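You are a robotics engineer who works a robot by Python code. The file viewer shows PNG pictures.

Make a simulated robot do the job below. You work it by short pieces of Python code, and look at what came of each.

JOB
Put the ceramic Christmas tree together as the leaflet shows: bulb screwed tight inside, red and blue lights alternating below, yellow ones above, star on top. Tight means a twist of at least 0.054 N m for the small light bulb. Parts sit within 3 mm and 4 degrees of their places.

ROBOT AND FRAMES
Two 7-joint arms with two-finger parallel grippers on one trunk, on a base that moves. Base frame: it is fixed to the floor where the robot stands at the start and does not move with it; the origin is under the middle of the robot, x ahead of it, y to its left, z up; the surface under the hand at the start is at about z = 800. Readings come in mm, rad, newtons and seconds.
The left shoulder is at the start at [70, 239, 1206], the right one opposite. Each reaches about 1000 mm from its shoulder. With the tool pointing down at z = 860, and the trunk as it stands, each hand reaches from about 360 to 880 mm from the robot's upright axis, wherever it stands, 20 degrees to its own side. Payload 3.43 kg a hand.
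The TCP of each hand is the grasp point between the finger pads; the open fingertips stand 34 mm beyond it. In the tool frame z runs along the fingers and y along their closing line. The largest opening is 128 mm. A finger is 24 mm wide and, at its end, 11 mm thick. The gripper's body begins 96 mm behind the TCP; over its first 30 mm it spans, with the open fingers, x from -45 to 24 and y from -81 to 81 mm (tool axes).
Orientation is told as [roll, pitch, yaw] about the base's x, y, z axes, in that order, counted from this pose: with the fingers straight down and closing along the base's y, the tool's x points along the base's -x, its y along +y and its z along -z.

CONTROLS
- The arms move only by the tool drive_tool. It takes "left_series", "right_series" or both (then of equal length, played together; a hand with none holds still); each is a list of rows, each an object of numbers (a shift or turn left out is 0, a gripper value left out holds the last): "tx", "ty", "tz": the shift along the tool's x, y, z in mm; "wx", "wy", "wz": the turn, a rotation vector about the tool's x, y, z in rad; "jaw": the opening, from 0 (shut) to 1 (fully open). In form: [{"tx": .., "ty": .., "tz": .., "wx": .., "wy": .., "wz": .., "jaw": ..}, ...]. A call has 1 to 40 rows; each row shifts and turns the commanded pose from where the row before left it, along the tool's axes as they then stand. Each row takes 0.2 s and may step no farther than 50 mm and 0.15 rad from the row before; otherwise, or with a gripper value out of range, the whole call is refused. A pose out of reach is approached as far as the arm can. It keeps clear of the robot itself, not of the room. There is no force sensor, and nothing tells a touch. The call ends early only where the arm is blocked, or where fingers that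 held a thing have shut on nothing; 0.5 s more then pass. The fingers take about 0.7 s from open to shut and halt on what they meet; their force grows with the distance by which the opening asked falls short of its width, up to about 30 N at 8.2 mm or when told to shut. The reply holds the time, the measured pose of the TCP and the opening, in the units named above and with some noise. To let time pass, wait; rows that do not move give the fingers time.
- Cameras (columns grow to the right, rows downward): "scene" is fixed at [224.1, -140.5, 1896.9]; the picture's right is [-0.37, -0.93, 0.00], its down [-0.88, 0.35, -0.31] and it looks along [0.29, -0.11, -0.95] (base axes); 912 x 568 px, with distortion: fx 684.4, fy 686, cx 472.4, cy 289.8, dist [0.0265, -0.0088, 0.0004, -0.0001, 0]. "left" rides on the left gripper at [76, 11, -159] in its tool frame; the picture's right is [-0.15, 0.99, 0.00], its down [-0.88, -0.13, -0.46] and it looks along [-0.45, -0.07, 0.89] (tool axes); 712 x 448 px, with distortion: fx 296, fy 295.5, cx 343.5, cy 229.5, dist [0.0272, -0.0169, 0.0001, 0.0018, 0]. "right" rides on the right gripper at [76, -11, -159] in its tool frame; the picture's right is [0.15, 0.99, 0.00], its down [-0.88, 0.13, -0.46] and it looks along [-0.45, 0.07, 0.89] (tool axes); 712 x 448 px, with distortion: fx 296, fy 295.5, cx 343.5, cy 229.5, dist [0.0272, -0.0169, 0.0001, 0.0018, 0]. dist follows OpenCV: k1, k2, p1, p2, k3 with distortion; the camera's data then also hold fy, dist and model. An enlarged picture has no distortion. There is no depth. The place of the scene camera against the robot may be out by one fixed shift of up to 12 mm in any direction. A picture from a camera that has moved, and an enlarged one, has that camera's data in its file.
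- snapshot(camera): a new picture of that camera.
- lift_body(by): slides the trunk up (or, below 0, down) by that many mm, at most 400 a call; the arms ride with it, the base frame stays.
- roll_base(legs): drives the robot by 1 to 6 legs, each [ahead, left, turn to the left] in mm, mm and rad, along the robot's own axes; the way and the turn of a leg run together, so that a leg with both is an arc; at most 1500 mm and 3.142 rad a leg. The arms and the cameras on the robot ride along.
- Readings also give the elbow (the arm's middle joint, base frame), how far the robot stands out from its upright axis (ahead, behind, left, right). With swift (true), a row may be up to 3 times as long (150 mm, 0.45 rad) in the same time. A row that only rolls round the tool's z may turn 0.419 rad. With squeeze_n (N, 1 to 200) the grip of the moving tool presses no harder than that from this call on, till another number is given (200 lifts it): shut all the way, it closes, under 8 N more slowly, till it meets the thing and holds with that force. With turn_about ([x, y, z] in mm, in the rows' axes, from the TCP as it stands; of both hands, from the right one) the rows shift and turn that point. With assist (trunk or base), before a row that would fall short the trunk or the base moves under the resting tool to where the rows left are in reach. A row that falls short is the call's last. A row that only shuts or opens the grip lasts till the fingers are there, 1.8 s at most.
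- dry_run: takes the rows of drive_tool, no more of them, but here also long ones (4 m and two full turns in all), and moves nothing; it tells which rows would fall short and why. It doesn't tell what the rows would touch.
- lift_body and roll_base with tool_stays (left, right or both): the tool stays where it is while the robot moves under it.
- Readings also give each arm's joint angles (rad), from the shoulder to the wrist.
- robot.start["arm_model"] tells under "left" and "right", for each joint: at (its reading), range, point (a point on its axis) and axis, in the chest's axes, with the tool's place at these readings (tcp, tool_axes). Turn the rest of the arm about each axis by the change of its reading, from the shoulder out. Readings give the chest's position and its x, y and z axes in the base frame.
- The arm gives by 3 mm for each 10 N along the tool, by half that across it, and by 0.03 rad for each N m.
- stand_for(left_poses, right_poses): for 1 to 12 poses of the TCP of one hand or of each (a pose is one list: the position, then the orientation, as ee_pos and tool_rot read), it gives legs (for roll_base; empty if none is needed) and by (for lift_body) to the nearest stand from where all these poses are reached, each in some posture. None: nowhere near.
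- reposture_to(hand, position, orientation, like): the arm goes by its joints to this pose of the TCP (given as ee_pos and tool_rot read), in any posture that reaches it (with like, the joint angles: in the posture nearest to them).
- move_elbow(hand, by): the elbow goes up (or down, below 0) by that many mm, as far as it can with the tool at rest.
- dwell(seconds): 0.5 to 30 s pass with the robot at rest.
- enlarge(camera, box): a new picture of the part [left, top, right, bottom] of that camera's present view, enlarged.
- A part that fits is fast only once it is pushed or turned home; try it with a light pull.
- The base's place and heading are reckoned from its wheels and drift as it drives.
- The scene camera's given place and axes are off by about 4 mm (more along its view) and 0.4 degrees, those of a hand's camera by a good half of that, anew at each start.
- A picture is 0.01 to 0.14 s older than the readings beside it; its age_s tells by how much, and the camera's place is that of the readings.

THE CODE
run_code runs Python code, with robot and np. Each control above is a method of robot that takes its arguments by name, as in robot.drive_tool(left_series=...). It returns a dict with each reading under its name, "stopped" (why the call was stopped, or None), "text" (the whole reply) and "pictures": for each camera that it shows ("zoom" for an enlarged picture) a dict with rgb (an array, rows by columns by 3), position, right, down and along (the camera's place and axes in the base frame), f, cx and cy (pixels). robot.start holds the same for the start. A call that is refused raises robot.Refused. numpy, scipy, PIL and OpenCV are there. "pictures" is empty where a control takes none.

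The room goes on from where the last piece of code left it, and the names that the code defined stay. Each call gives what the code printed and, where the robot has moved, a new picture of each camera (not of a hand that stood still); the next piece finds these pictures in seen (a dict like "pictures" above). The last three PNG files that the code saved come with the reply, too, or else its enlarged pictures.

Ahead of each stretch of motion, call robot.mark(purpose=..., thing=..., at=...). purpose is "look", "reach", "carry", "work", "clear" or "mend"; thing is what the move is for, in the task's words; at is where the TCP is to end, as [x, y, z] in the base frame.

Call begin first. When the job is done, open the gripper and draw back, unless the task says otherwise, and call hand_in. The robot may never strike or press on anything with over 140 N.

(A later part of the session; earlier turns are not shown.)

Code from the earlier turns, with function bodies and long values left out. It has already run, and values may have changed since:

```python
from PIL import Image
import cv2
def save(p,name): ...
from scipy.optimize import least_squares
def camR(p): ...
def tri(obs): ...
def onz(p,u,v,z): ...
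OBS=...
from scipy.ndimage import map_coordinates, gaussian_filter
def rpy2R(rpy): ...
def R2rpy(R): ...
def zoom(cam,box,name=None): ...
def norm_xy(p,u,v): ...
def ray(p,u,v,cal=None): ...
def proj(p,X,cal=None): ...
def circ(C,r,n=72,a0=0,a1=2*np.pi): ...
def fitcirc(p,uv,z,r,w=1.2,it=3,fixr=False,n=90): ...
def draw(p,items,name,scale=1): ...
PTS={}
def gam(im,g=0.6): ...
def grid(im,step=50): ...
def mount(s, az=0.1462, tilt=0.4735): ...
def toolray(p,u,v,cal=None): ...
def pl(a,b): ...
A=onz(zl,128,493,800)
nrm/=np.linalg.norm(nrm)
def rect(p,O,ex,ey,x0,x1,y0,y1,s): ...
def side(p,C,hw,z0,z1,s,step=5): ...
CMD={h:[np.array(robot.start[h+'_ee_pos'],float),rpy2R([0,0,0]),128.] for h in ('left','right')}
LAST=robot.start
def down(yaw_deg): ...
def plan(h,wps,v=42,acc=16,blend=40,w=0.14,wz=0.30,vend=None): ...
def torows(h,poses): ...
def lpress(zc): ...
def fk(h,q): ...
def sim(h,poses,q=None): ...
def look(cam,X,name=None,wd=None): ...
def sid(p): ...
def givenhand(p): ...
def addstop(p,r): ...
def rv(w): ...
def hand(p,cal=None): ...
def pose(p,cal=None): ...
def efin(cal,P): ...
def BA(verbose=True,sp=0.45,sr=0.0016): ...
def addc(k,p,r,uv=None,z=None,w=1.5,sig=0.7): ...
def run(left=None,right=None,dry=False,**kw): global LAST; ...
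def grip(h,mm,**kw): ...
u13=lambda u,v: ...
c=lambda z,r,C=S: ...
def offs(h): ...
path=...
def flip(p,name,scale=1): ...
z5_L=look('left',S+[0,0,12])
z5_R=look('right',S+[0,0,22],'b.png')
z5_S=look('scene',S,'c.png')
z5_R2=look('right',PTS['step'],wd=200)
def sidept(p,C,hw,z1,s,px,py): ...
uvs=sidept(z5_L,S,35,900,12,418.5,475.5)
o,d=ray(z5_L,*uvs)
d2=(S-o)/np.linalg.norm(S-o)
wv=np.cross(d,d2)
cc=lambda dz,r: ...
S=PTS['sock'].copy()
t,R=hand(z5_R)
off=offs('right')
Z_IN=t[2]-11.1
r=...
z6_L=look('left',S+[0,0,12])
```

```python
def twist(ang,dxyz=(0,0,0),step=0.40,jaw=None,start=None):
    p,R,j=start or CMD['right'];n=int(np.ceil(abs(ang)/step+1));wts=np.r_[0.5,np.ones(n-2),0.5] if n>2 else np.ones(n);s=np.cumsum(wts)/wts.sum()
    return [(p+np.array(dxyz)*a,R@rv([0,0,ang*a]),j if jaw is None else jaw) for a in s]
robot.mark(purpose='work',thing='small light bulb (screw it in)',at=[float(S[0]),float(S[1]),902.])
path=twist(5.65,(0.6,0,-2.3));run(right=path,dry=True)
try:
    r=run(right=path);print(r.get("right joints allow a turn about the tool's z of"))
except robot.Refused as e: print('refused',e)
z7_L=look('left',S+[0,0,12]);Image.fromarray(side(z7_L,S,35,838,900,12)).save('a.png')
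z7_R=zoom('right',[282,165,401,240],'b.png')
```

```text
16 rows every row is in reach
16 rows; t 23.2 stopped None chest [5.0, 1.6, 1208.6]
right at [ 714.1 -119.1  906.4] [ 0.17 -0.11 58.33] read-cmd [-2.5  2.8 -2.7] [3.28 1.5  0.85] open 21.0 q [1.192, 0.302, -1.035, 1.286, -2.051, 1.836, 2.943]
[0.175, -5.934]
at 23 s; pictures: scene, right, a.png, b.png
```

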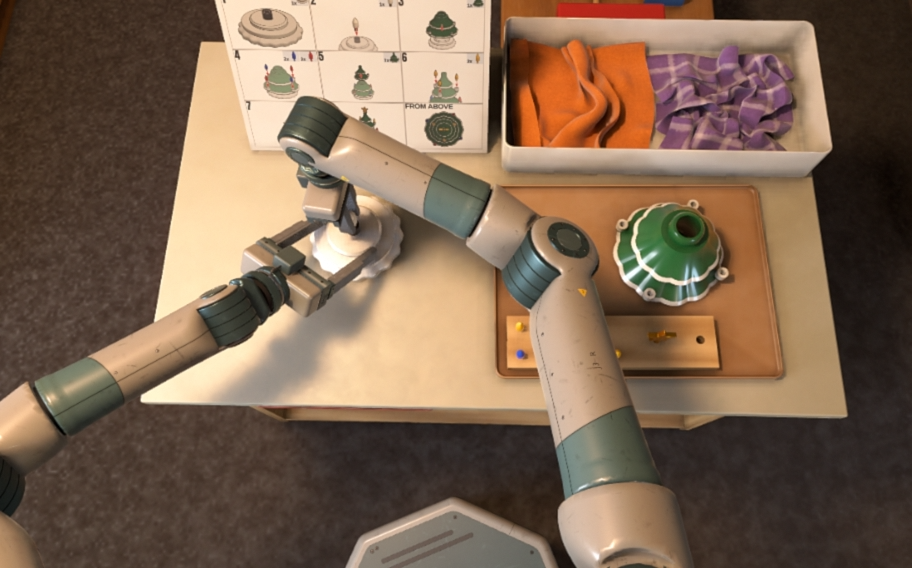

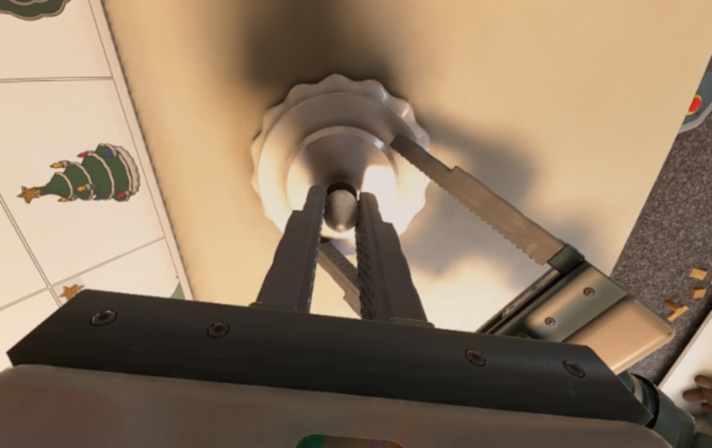

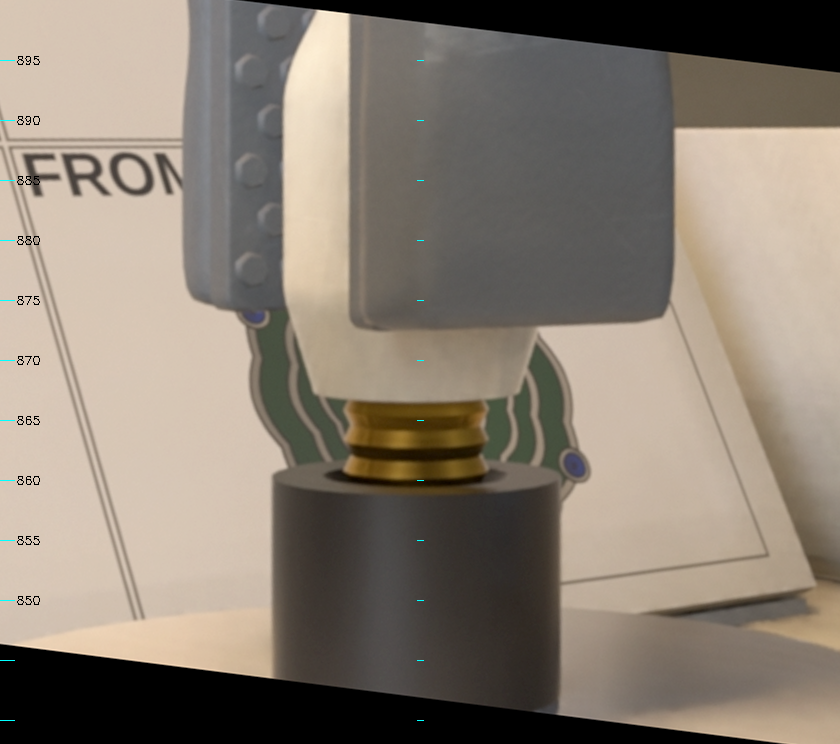

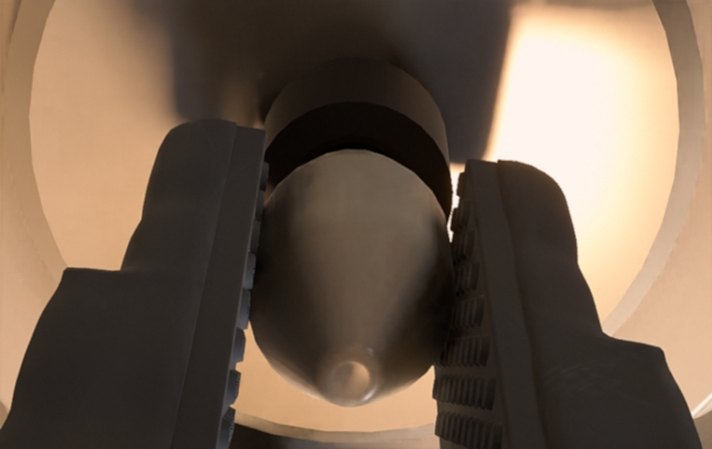

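```python
print(LAST['right_elbow'])
p,R,j=CMD['right']
r=run(right=[(p,R,32.)]+twist(-5.65,(0.3,-0.3,0),jaw=32.));print(r['right_elbow'],r.get("right joints allow a turn about the tool's z of"))
z8_L=look('left',S+[0,0,12]);Image.fromarray(side(z8_L,S,35,838,900,12)).save('a.png')
z8_R=zoom('right',[282,165,401,240],'b.png')
```

```text
[463.3, -339.6, 1067.6]
17 rows; t 27.4 stopped None chest [5.0, 1.1, 1208.6]
right at [ 714.3 -121.8  907.7] [ 0.11  0.11 22.17] read-cmd [-2.6  0.4 -1.4] [1.1  2.61 3.03] open 31.9 q [1.433, 0.375, -1.494, 1.286, -1.703, 1.557, -2.618]
[475.5, -366.3, 1152.2] [5.76, -0.349]
at 27 s; pictures: scene, right, a.png, b.png
```

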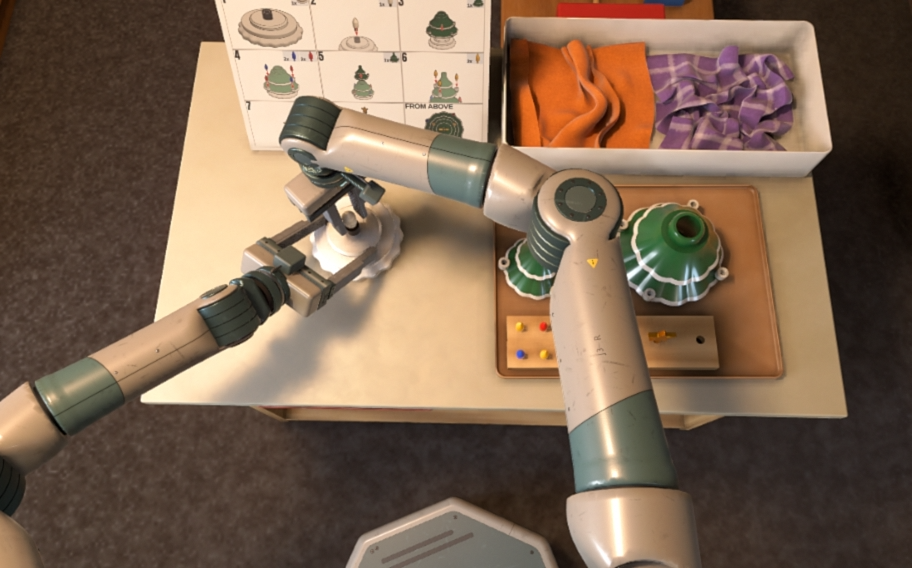

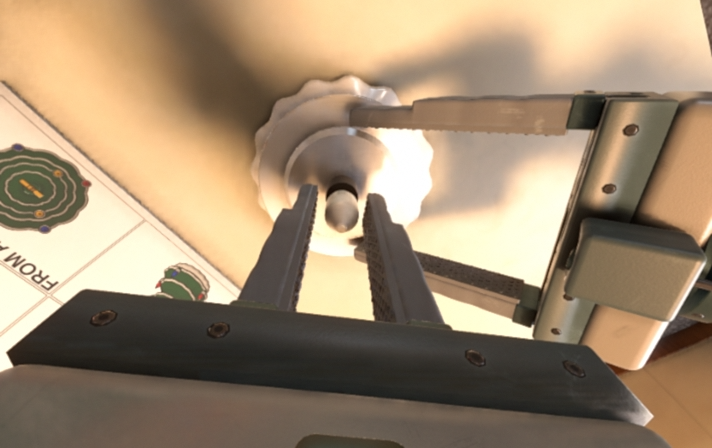

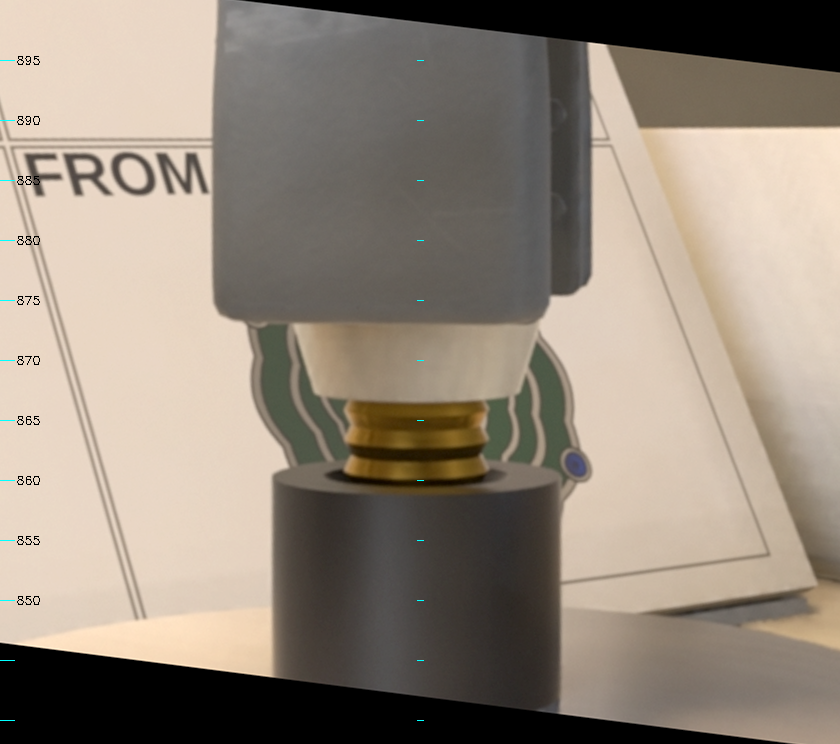

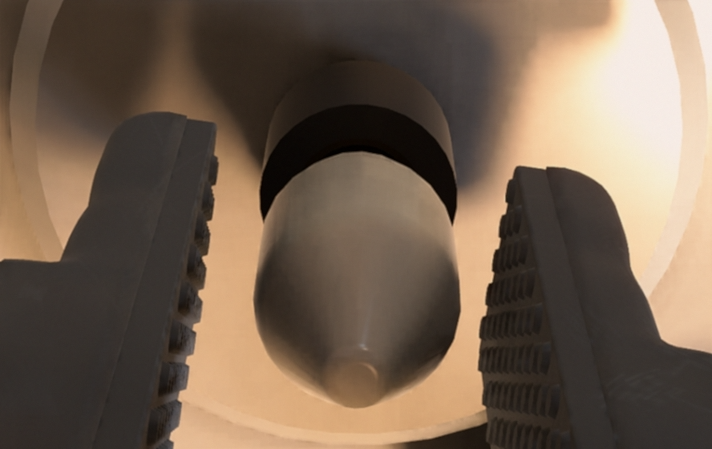

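```python
p,R,j=CMD['right']
r=run(right=[(p,R,0.)]+twist(5.6,(0.2,-1.3,-1.7),jaw=0.),squeeze_n=10);print(r['right_elbow'],r.get("right joints allow a turn about the tool's z of"))
z9_L=look('left',S+[0,0,12]);Image.fromarray(side(z9_L,S,35,838,900,12)).save('a.png')
z9_R=zoom('right',[282,165,401,240],'b.png')
```

```text
16 rows; t 32.0 stopped None chest [4.8, -0.0, 1209.5]
right at [ 714.7 -119.3  905.9] [ 0.29  0.   60.96] read-cmd [-2.4  4.2 -1.5] [ 2.42  4.38 -3.16] open 20.8 q [1.199, 0.307, -1.052, 1.283, -2.037, 1.824, 2.897]
[462.9, -341.9, 1074.4] [0.175, -5.934]
at 32 s; pictures: scene, right, a.png, b.png
```

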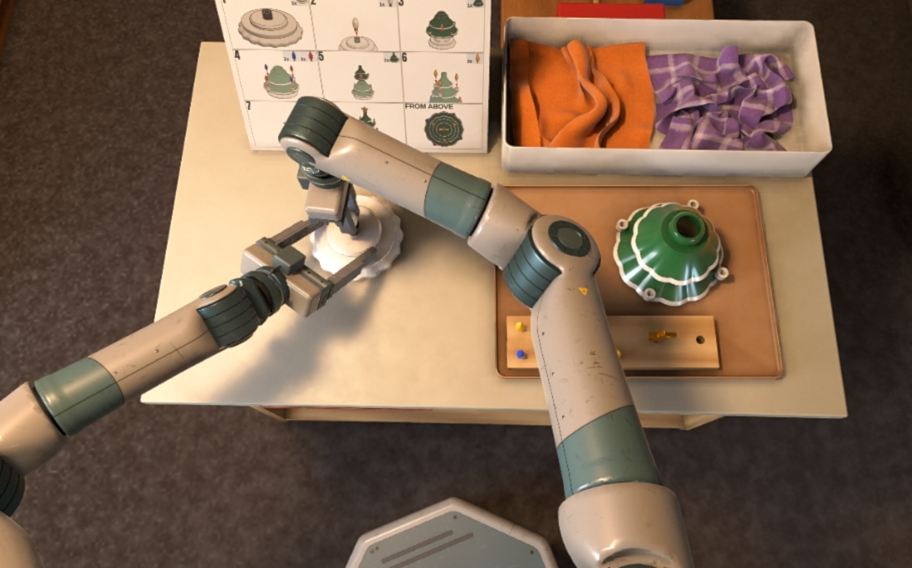

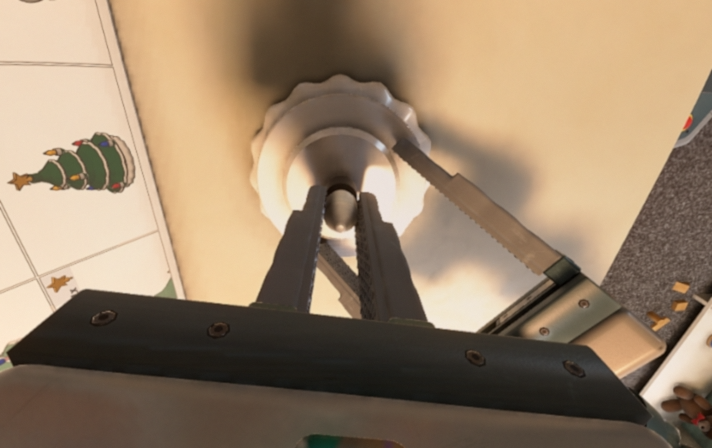

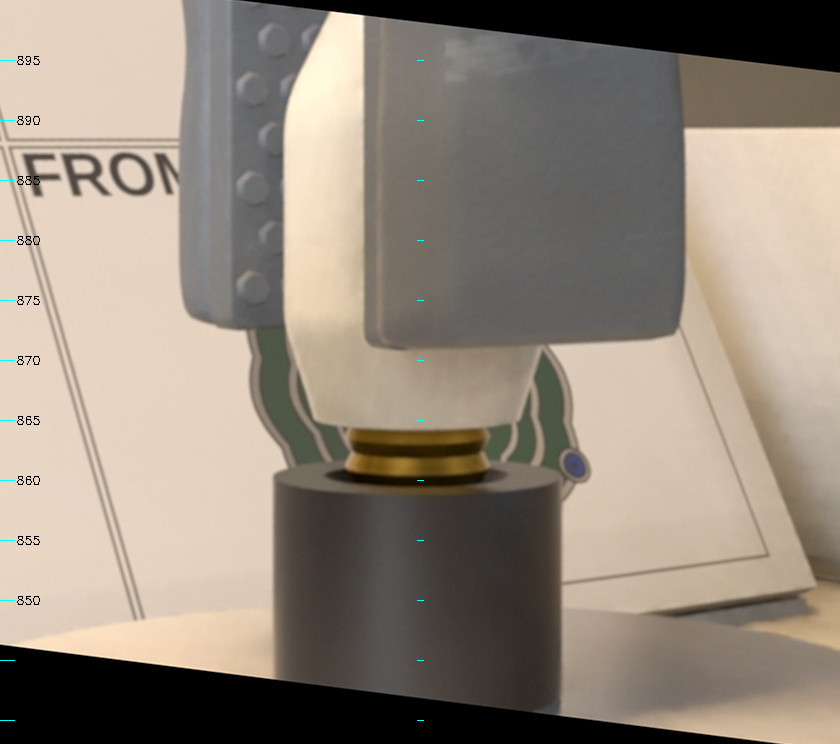

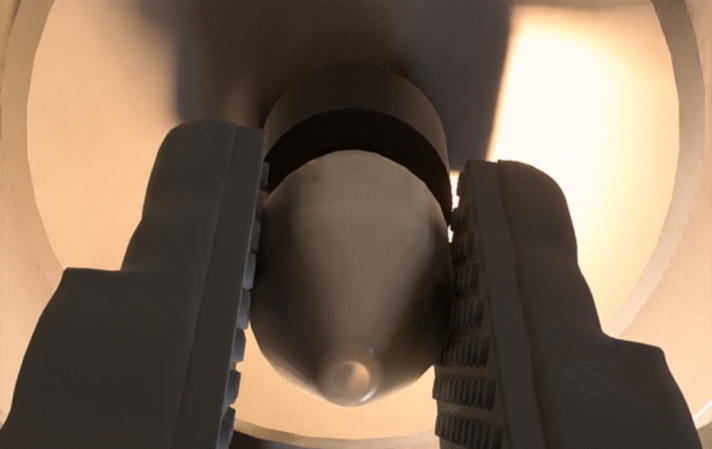

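```python
def gap(z):
    im=side(z,S,35,838,900,12).astype(float)
    a=im[:,400:436,2].mean(1);g=np.gradient(gaussian_filter(a,1.2));i=380+np.argmin(g[380:492]);f=lambda g,i:i+0.5*(g[i-1]-g[i+1])/(g[i-1]-2*g[i]+g[i+1])
    b=im[:,285:300].mean((1,2));g2=np.gradient(gaussian_filter(b,1.2));k=476+np.argmin(g2[476:495])
    return round(f(g,i)/12,2),round(f(g2,k)/12,2),round((f(g2,k)-f(g,i))/12,2)
print([gap(z) for z in (z7_L,z8_L,z9_L)])
p,R,j=CMD['right']
r=run(right=[(p,R,32.)]+twist(-5.6,(0,1.3,-0.5),jaw=32.))
p,R,j=CMD['right']
r=run(right=[(p,R,0.)]+twist(5.6,(0,-1.3,-2.0),jaw=0.),squeeze_n=10)
z10_L=look('left',S+[0,0,12]);Image.fromarray(side(z10_L,S,35,838,900,12)).save('a.png');print(gap(z10_L))
z10_R=zoom('right',[282,165,401,240],'b.png')
```

```text
[(np.float64(33.53), np.float64(40.49), np.float64(6.96)), (np.float64(33.54), np.float64(40.47), np.float64(6.93)), (np.float64(35.84), np.float64(40.46), np.float64(4.62))]
16 rows; t 36.0 stopped None chest [5.4, 1.4, 1210.3]
right at [ 714.9 -119.3  906.3] [ 0.23  0.06 22.12] read-cmd [-2.2  2.9 -0.6] [3.33 2.43 2.03] open 31.8 q [1.421, 0.372, -1.48, 1.283, -1.714, 1.564, -2.625]
16 rows; t 40.9 stopped None chest [6.2, 0.9, 1209.9]
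right at [ 714.3 -119.5  904.3] [ 0.29 -0.11 61.08] read-cmd [-2.8  4.  -0.6] [ 4.17  3.41 -1.15] open 21.0 q [1.204, 0.312, -1.065, 1.286, -2.026, 1.813, 2.901]
(np.float64(38.15), np.float64(40.45), np.float64(2.29))
at 41 s; pictures: scene, a.png, b.png
```

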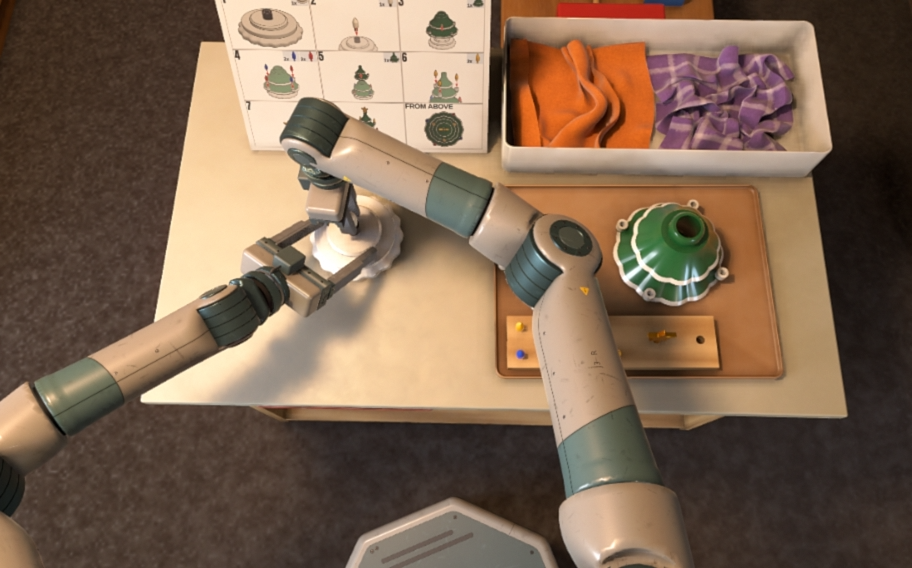

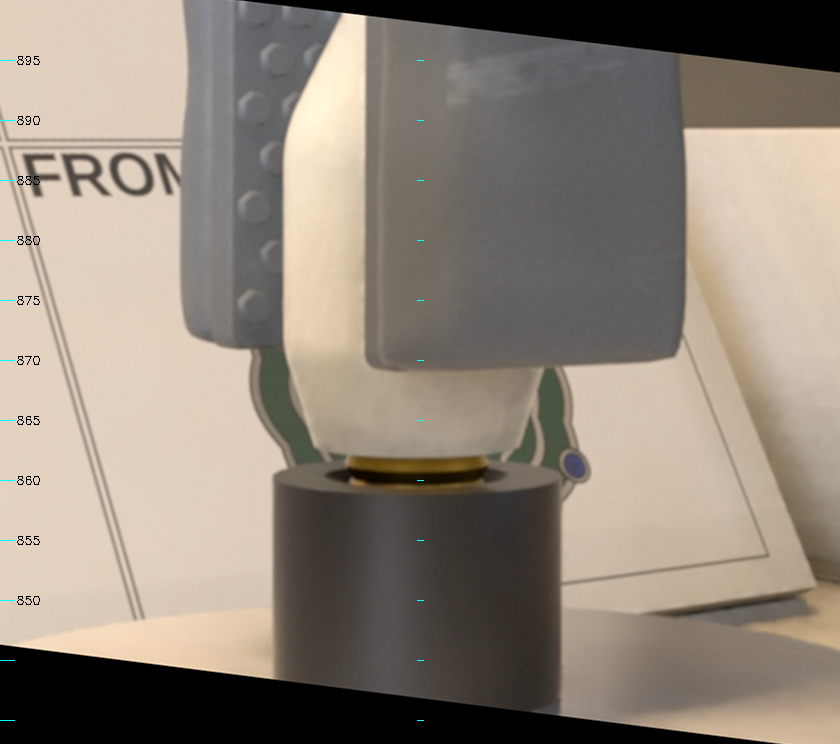

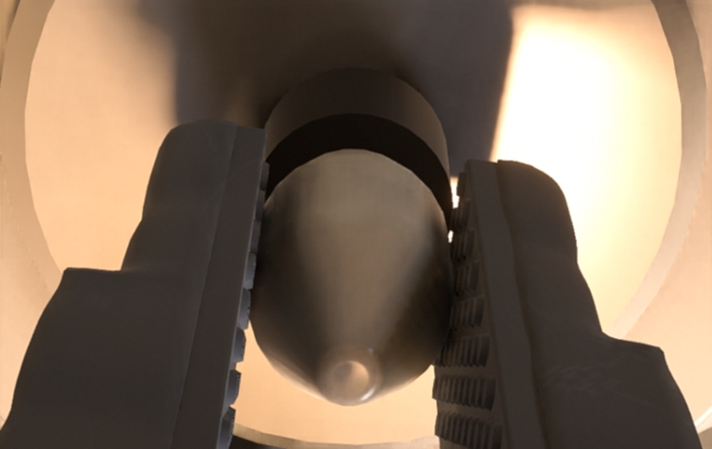

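```python
p,R,j=CMD['right']
r=run(right=[(p,R,32.)]+twist(-5.6,(0,0.8,-0.8),jaw=32.))
p,R,j=CMD['right']
r=run(right=[(p,R,0.)]+twist(3.4,(0,-0.7,-1.3),step=0.33,jaw=0.),squeeze_n=9)
z11_L=look('left',S+[0,0,12]);Image.fromarray(side(z11_L,S,35,838,900,12)).save('a.png');print(gap(z11_L))
z11_R=zoom('right',[282,165,401,240],'b.png')
```

```text
16 rows; t 44.9 stopped None chest [5.6, -0.3, 1209.0]
right at [ 715.6 -120.8  902.7] [ 0.29  0.   22.  ] read-cmd [-1.5  1.9 -1.4] [4.64 1.87 0.03] open 31.7 q [1.431, 0.375, -1.504, 1.286, -1.7, 1.545, -2.618]
13 rows; t 48.9 stopped None chest [5.5, 0.2, 1209.4]
right at [ 714.8 -121.1  902.3] [  -0.11   -0.17 -172.63] read-cmd [-2.3  2.3 -0.5] [1.6  3.23 3.02] open 20.9 q [1.325, 0.358, -1.309, 1.281, -1.841, 1.665, 0.752]
(np.float64(39.55), np.float64(40.43), np.float64(0.88))
at 49 s; pictures: scene, right, a.png, b.png
```

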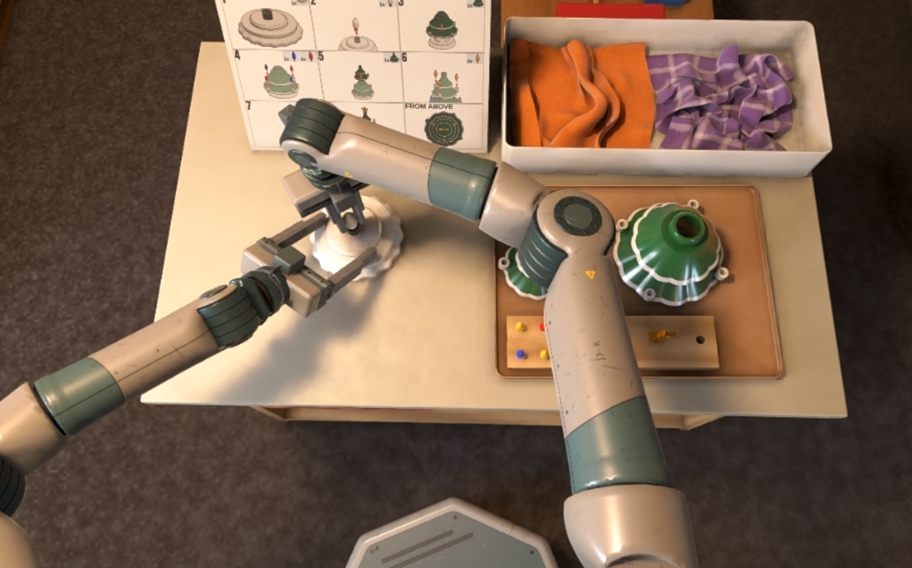

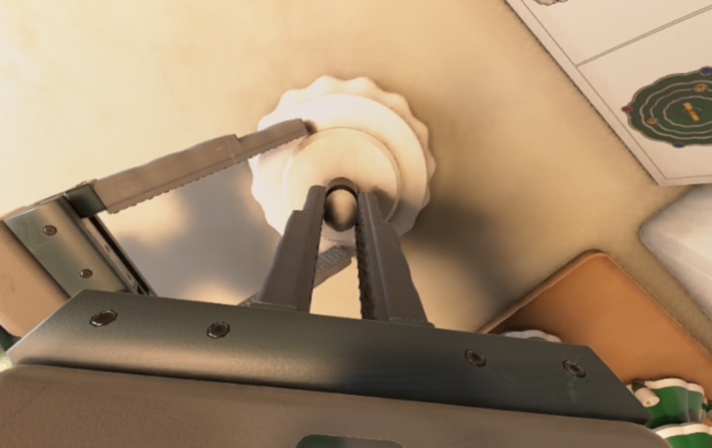

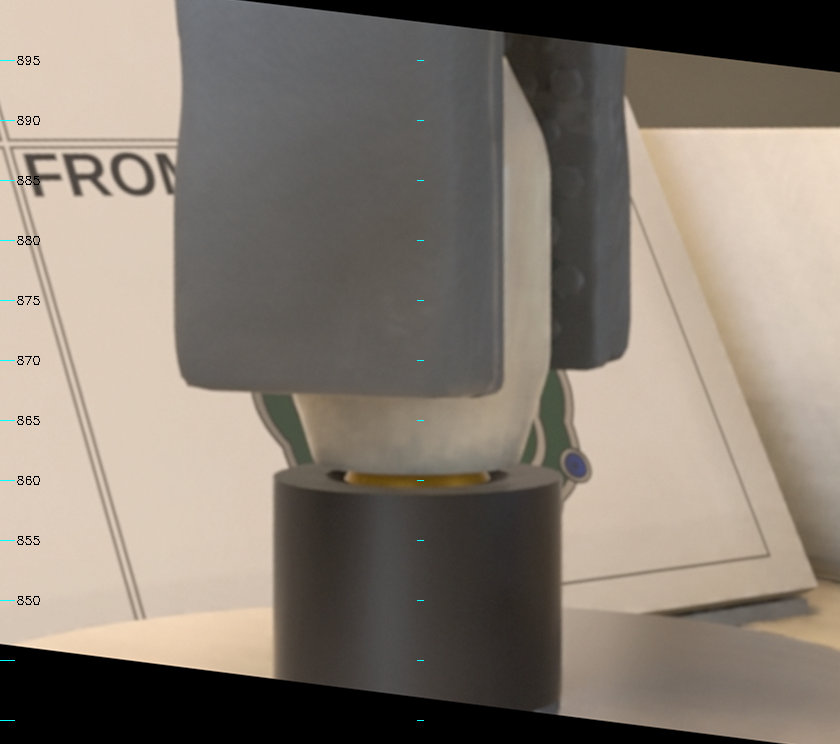

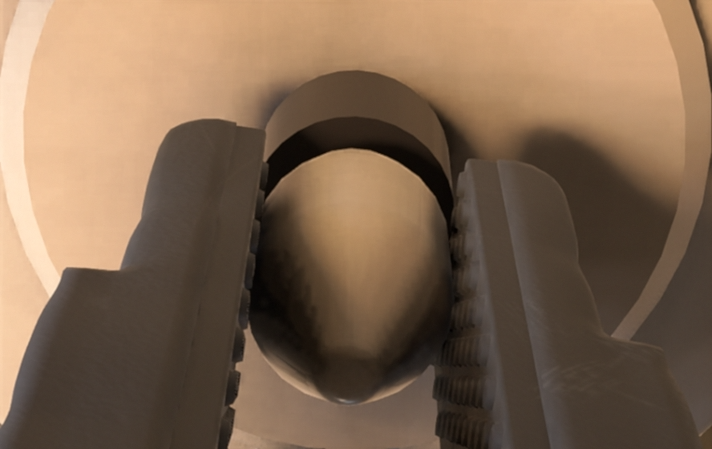

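```python
z11_R2=look('right',PTS['step'],wd=200);addc('step',z11_R2,42,w=2);addc('sock',z11_R,11.9,w=1.2);print(proj(z11_R2,PTS['step']))
r=run(right=twist(2.25,(0,-0.4,-0.8),step=0.3,jaw=0.))
z12_L=look('left',S+[0,0,12]);Image.fromarray(side(z12_L,S,35,838,900,12)).save('a.png');print(gap(z12_L))
z12_R=zoom('right',[282,165,401,240],'b.png')
z12_S=look('scene',S,'c.png')
```

```text
circle step right [360.11 227.29] r 42.0 0.06 0.81
circle sock right [353.34 210.53] r 11.64 0.09 0.61
[358.06 225.39]
9 rows; t 51.1 stopped None chest [4.3, -0.5, 1209.8]
right at [ 714.5 -120.8  901.9] [ 0.46 -0.06 58.33] read-cmd [-2.6  3.  -0.1] [5.05 6.28 0.85] open 20.9 q [1.208, 0.316, -1.08, 1.281, -2.014, 1.801, 2.948]
(np.float64(40.18), np.float64(40.45), np.float64(0.27))
at 51 s; pictures: scene, right, a.png, b.png, c.png
```

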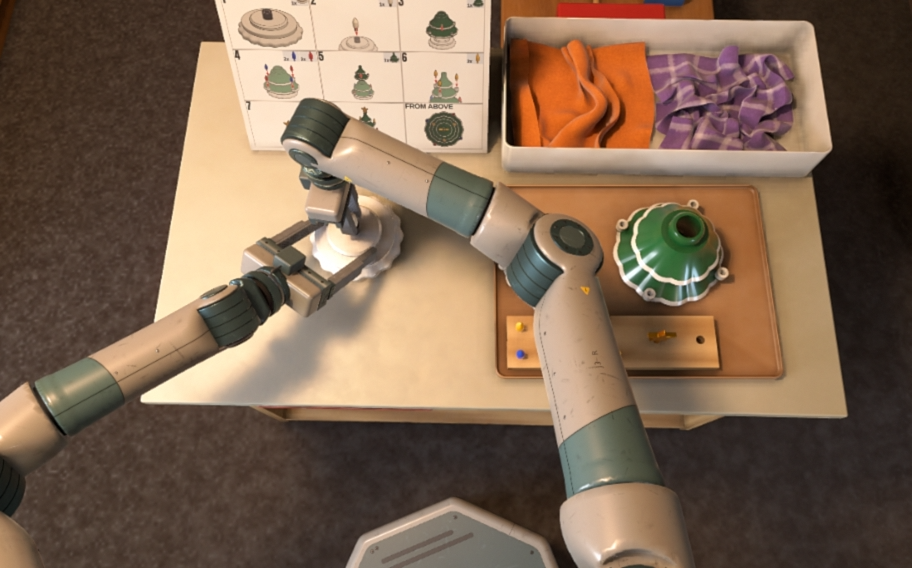

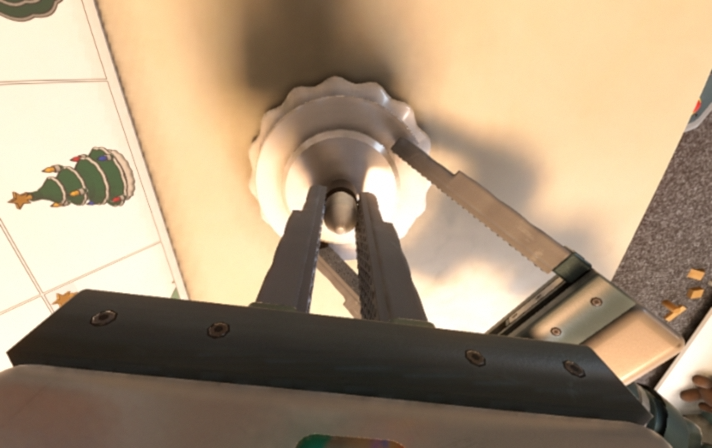

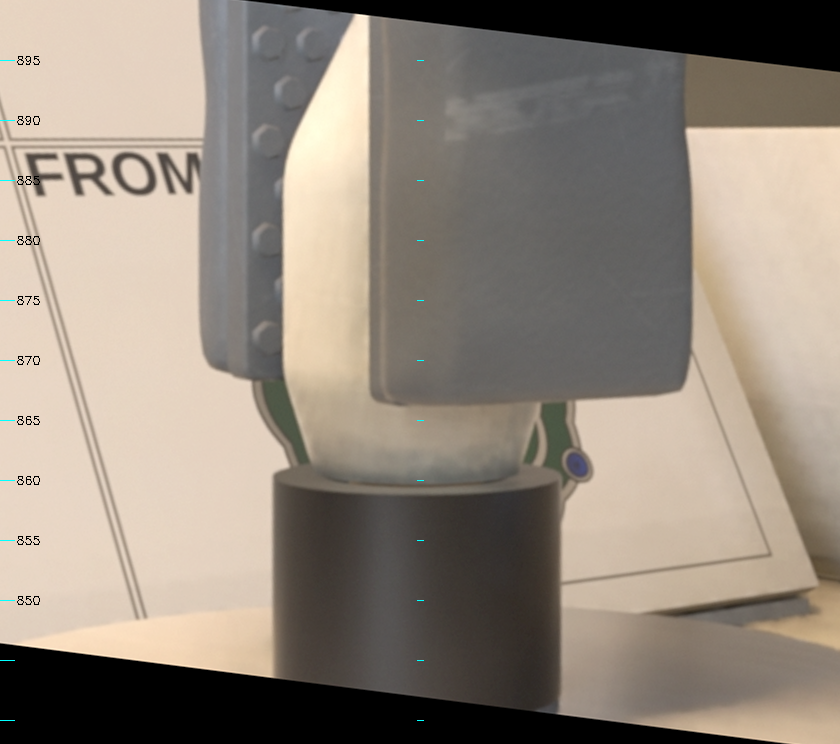

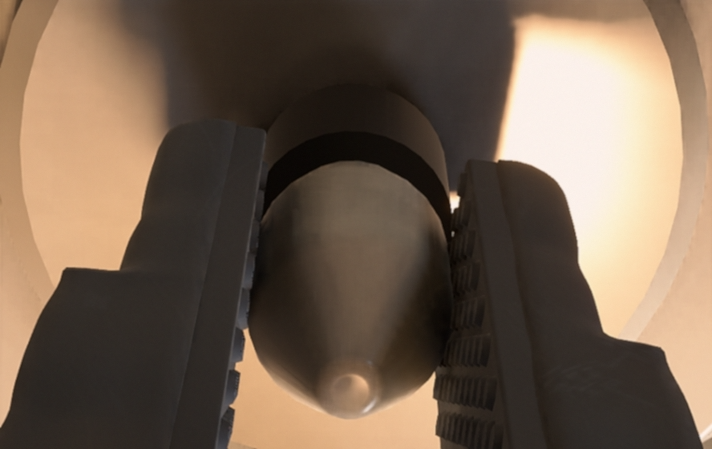

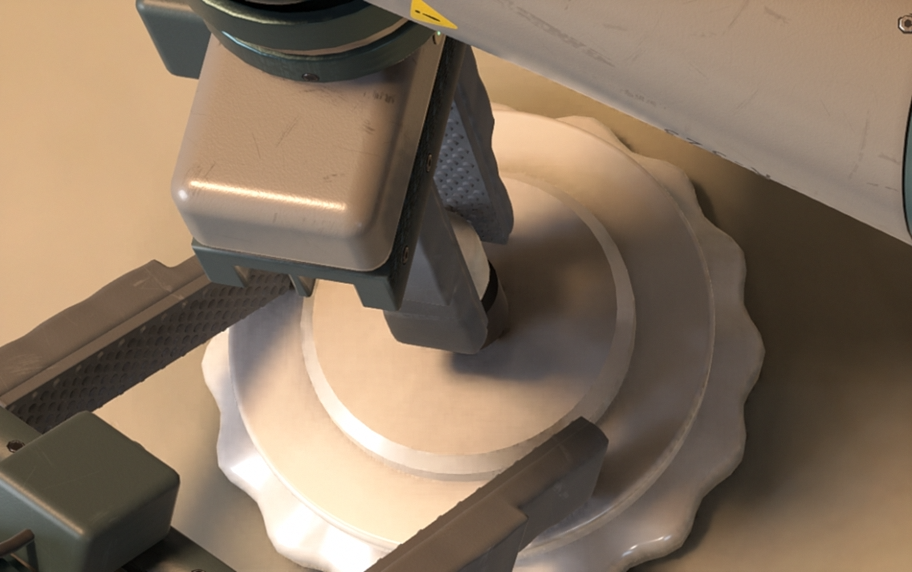

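```python
def cone(z):
    im=side(z,S,35,838,900,12).astype(float);out=[]
    for x in range(300,346,5):
        a=im[:,x-1:x+2,0].mean(1);g=np.gradient(gaussian_filter(a,2));i=5+np.argmax(g[5:160]);out.append(i+0.5*(g[i-1]-g[i+1])/(g[i-1]-2*g[i]+g[i+1]))
    a=im[250:300,:,0].mean(0);g=np.gradient(gaussian_filter(a,1.2));i=270+np.argmax(g[270:300]);xe=i+0.5*(g[i-1]-g[i+1])/(g[i-1]-2*g[i]+g[i+1])
    return np.array(out),xe
a,xa=cone(z10_L);b,xb=cone(z12_L);c_,xc=cone(z9_L)
print(a,b,(b-a)/12,xa,xb,xc,(a-c_)/12)
Image.fromarray(np.vstack([cv2.resize(side(z,S,35,838,900,12)[400:520,260:580],None,fx=3,fy=3,interpolation=cv2.INTER_CUBIC) for z in (z11_L,z12_L)])).save('a.png')
Image.fromarray(np.vstack([cv2.resize(gam(z['rgb'],0.6)[120:260,240:470],None,fx=4,fy=4,interpolation=cv2.INTER_CUBIC) for z in (z11_R,z12_R)])).save('b.png')
```

```text
[ 7.06  7.72  8.29  8.9   9.52 10.01 10.65 11.28 12.29 12.59] [ 6.64  7.15  7.8   8.32  8.95  9.7  10.29 11.05 11.5  11.96] [-0.03 -0.05 -0.04 -0.05 -0.05 -0.03 -0.03 -0.02 -0.07 -0.05] 282.79120612055925 282.58924399609975 283.2257019071992 [-0.01 -0.    0.   -0.   -0.   -0.02 -0.03 -0.    0.03 -0.  ]
at 51 s; pictures: a.png, b.png
```

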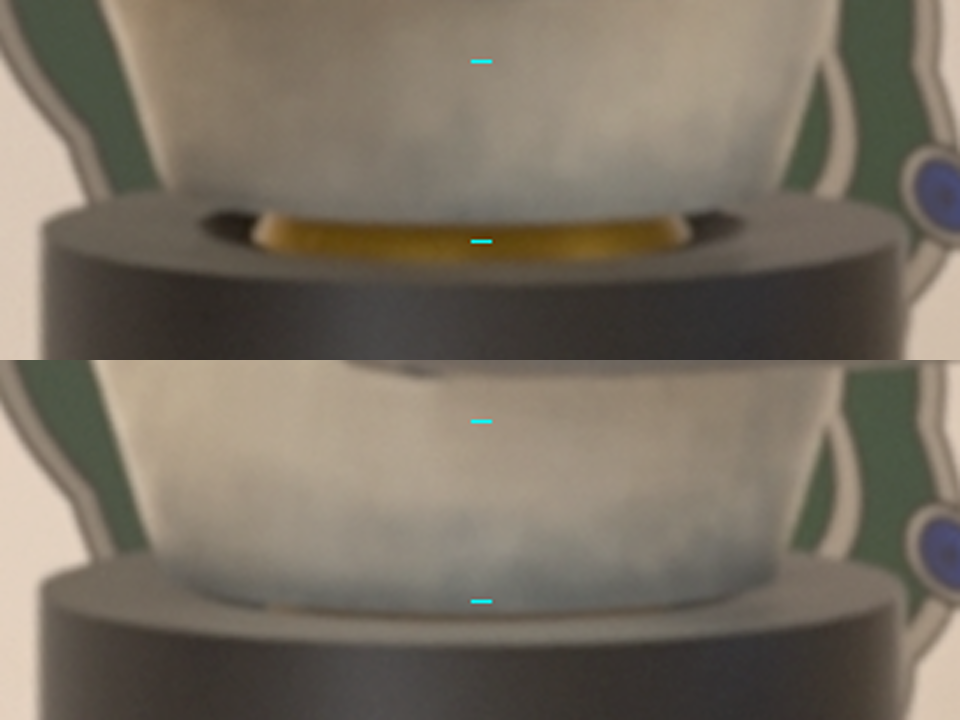

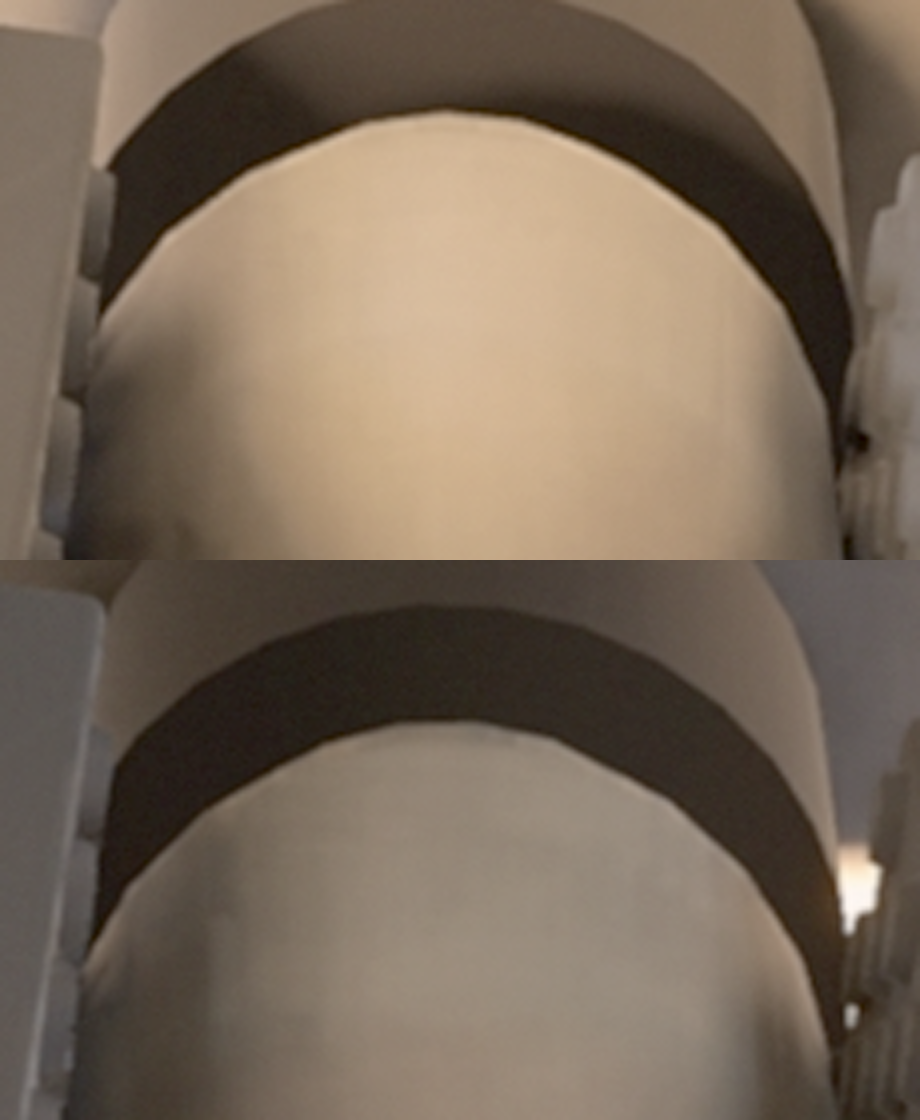

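```python
p,R,j=CMD['right']
r=run(right=[(p,R,30.)]+twist(-1.15,(0,0.3,0),jaw=30.))
z13_R=zoom('right',[282,165,401,240]);z13_L=look('left',S+[0,0,12])
p,R,j=CMD['right']
r=run(right=[(p,R,0.)]+twist(0.9,(0,0,0),step=0.2,jaw=0.),squeeze_n=12)
z14_L=look('left',S+[0,0,12]);print(gap(z13_L),gap(z14_L))
z14_R=zoom('right',[282,165,401,240]);z14_S=look('scene',S,'c.png')
w14=[zoom('right',[0,140,119,215]),zoom('right',[480,170,599,245])]
Image.fromarray(np.vstack([cv2.resize(side(z,S,35,838,900,12)[400:520,260:580],None,fx=3,fy=3,interpolation=cv2.INTER_CUBIC) for z in (z13_L,z14_L)])).save('a.png')
Image.fromarray(np.vstack([cv2.resize(gam(z['rgb'],0.6)[120:260,240:470],None,fx=4,fy=4,interpolation=cv2.INTER_CUBIC) for z in (z13_R,z14_R)])).save('b.png')
```

```text
5 rows; t 53.0 stopped None chest [4.8, -0.5, 1209.7]
right at [ 714.9 -121.5  900.3] [  0.23   0.   124.33] read-cmd [-2.2  2.  -1.7] [-2.25  3.31  2.84] open 29.7 q [1.276, 0.342, -1.216, 1.279, -1.916, 1.724, 1.831]
7 rows; t 55.3 stopped None chest [4.5, 1.0, 1209.5]
right at [ 714.6 -122.7  901.3] [ 0.34  0.4  72.71] read-cmd [-2.5  0.8 -0.7] [-4.89  7.81  1.82] open 21.0 q [1.215, 0.318, -1.098, 1.276, -2.007, 1.798, 2.7]
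(np.float64(40.18), np.float64(40.45), np.float64(0.26)) (np.float64(40.15), np.float64(40.44), np.float64(0.29))
at 55 s; pictures: scene, right, c.png, a.png, b.png
```

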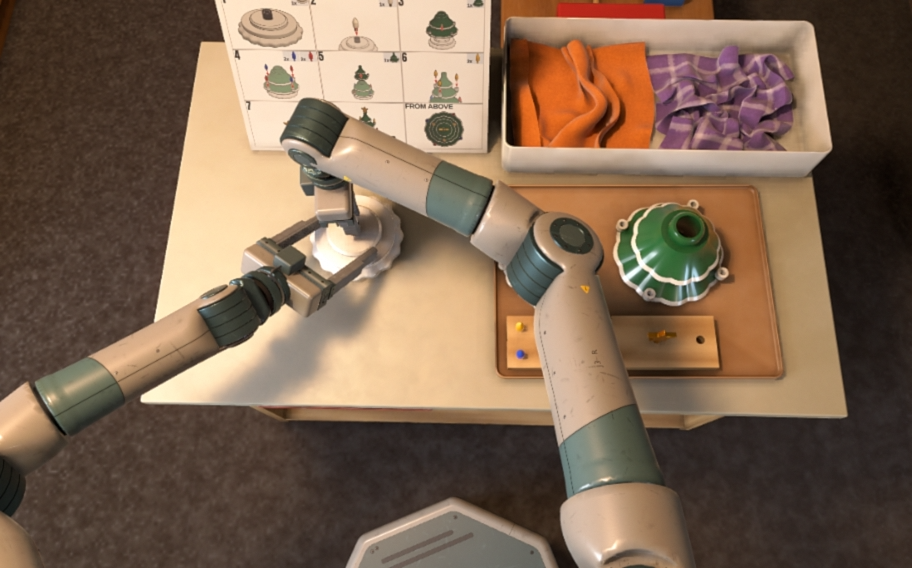

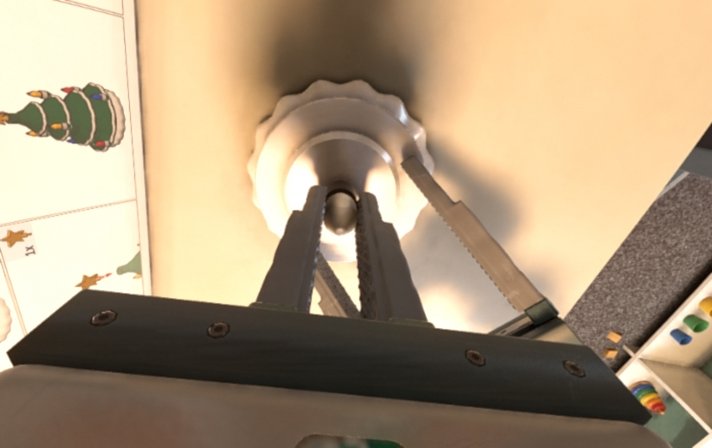

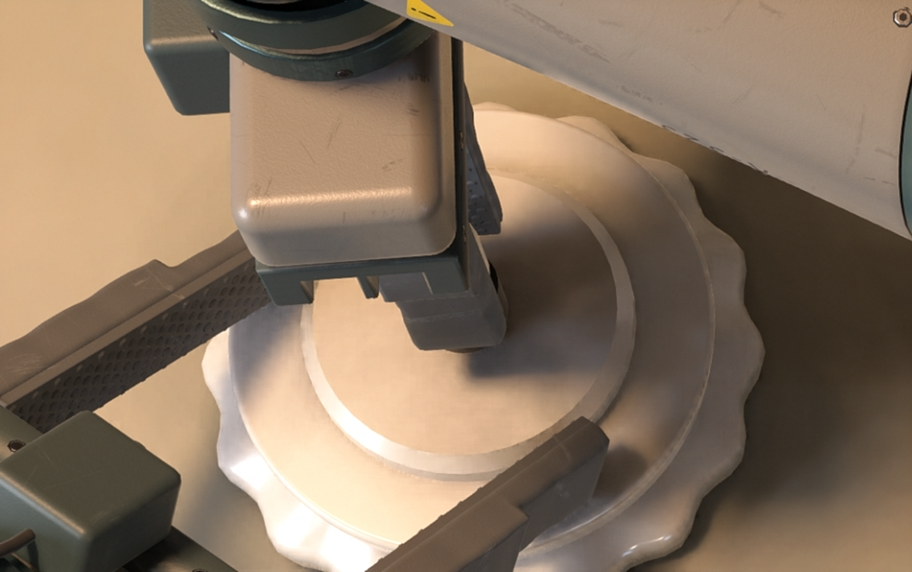

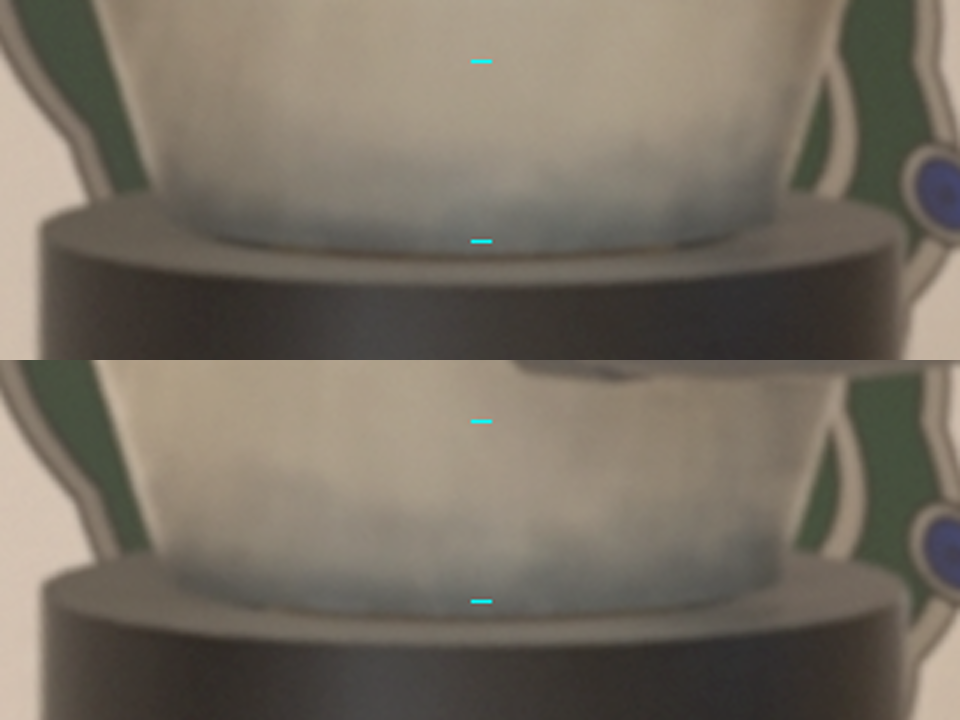

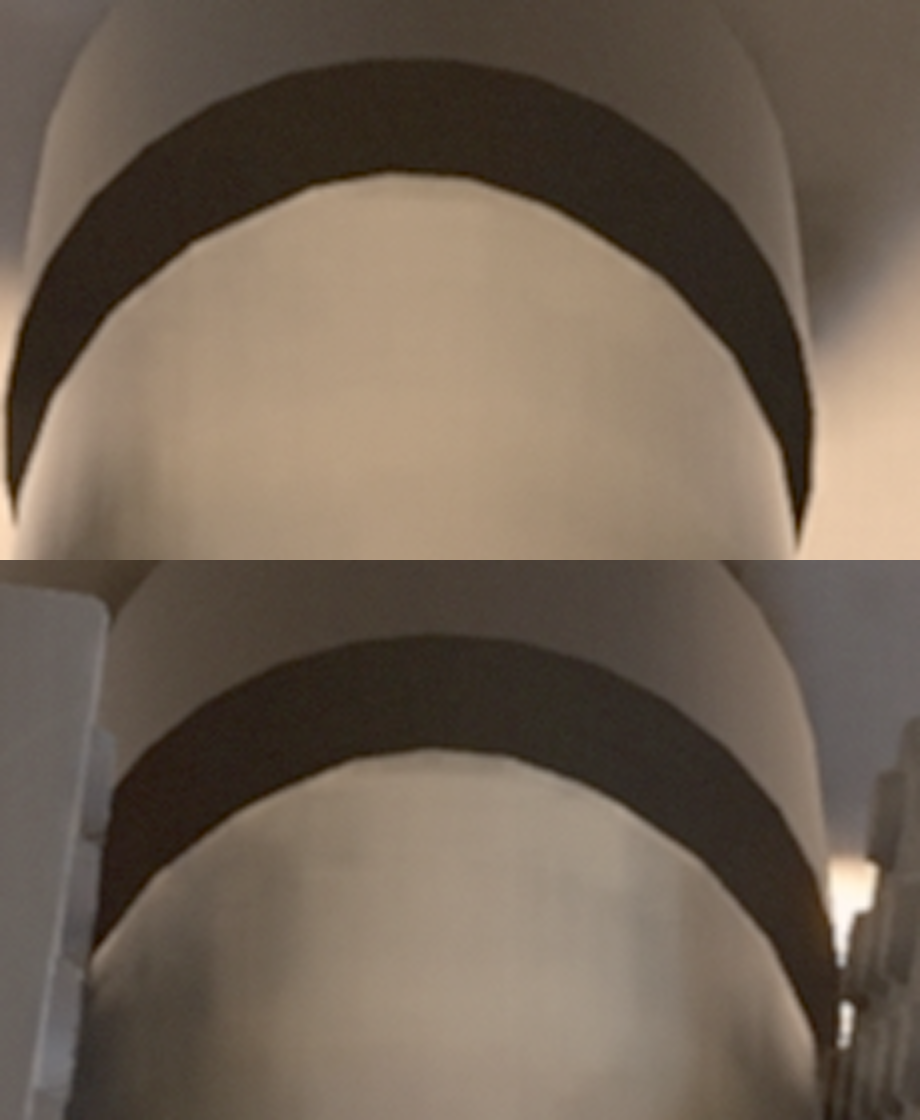

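```python
BOX=[([0,85,119,160],'leaf'),([20,215,139,290],'leaf'),([235,75,354,150],'base'),([335,70,454,145],'base'),([593,175,712,250],'floor'),([575,250,694,325],'floor')]
wa=[zoom('right',b) for b,_ in BOX];ra=LAST
robot.mark(purpose='clear',thing='small light bulb',at=[float(S[0]),float(S[1]),901.])
r=grip('right',40)
wb=[zoom('right',b) for b,_ in BOX]
def depthpt(p,u,v,kind):
    if kind=='leaf':
        o,d=ray(p,u,v);return o+d*((A+[0,0,-5]-o)@nrm)/(d@nrm)
    return onz(p,u,v,{'base':820,'floor':0}[kind])
D=[]
for a,b,(_,kind) in zip(wa,wb,BOX):
    ga,gb=[cv2.cvtColor(x['rgb'].astype(np.uint8),cv2.COLOR_RGB2GRAY) for x in (a,b)]
    gb=np.clip(gb*(ga.mean()/gb.mean()),0,255).astype(np.uint8)
    c0=cv2.goodFeaturesToTrack(cv2.GaussianBlur(ga,(0,0),1.5),30,0.05,25,blockSize=11)
    c1,st,_=cv2.calcOpticalFlowPyrLK(ga,gb,c0,None,winSize=(41,41),maxLevel=3)
    print(kind,len(c0),np.median((c1-c0)[:,0],0))
    D+=[(a,depthpt(a,*u[0],kind),v[0]) for u,v,s_ in zip(c0,c1,st) if s_]
t,R=hand(wa[0])
def f(x): return np.concatenate([proj(a,t+rv(-x[3:]/1000)@(X-t-x[:3]))-v for a,X,v in D])
s=least_squares(f,np.zeros(6),loss='cauchy',f_scale=0.5);print('shift',s.x[:3],'turn mrad',s.x[3:],np.median(abs(s.fun)))
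z15_L=look('left',S+[0,0,15]);Image.fromarray(side(z15_L,S,35,838,903,12)).save('a.png')
```

```text
1 rows; t 56.1 stopped None chest [5.1, 0.7, 1210.0]
right at [ 713.8 -122.6  900.7] [-0.06  0.06 72.65] read-cmd [-3.3  0.9 -1.3] [-1.25 -0.66  0.84] open 39.8 q [1.213, 0.319, -1.096, 1.283, -2.011, 1.792, 2.707]
leaf 30 [13.48  5.06]
leaf 27 [19.27 -0.23]
base 22 [ 8.25 -2.04]
base 4 [11.61 -5.45]
floor 30 [34.21 -7.51]
floor 30 [28.28 -4.76]
shift [ 0.85  0.08 -0.72] turn mrad [ 2.16 -7.55 -5.42] 0.0874117524400333
at 56 s; pictures: scene, right, a.png
```

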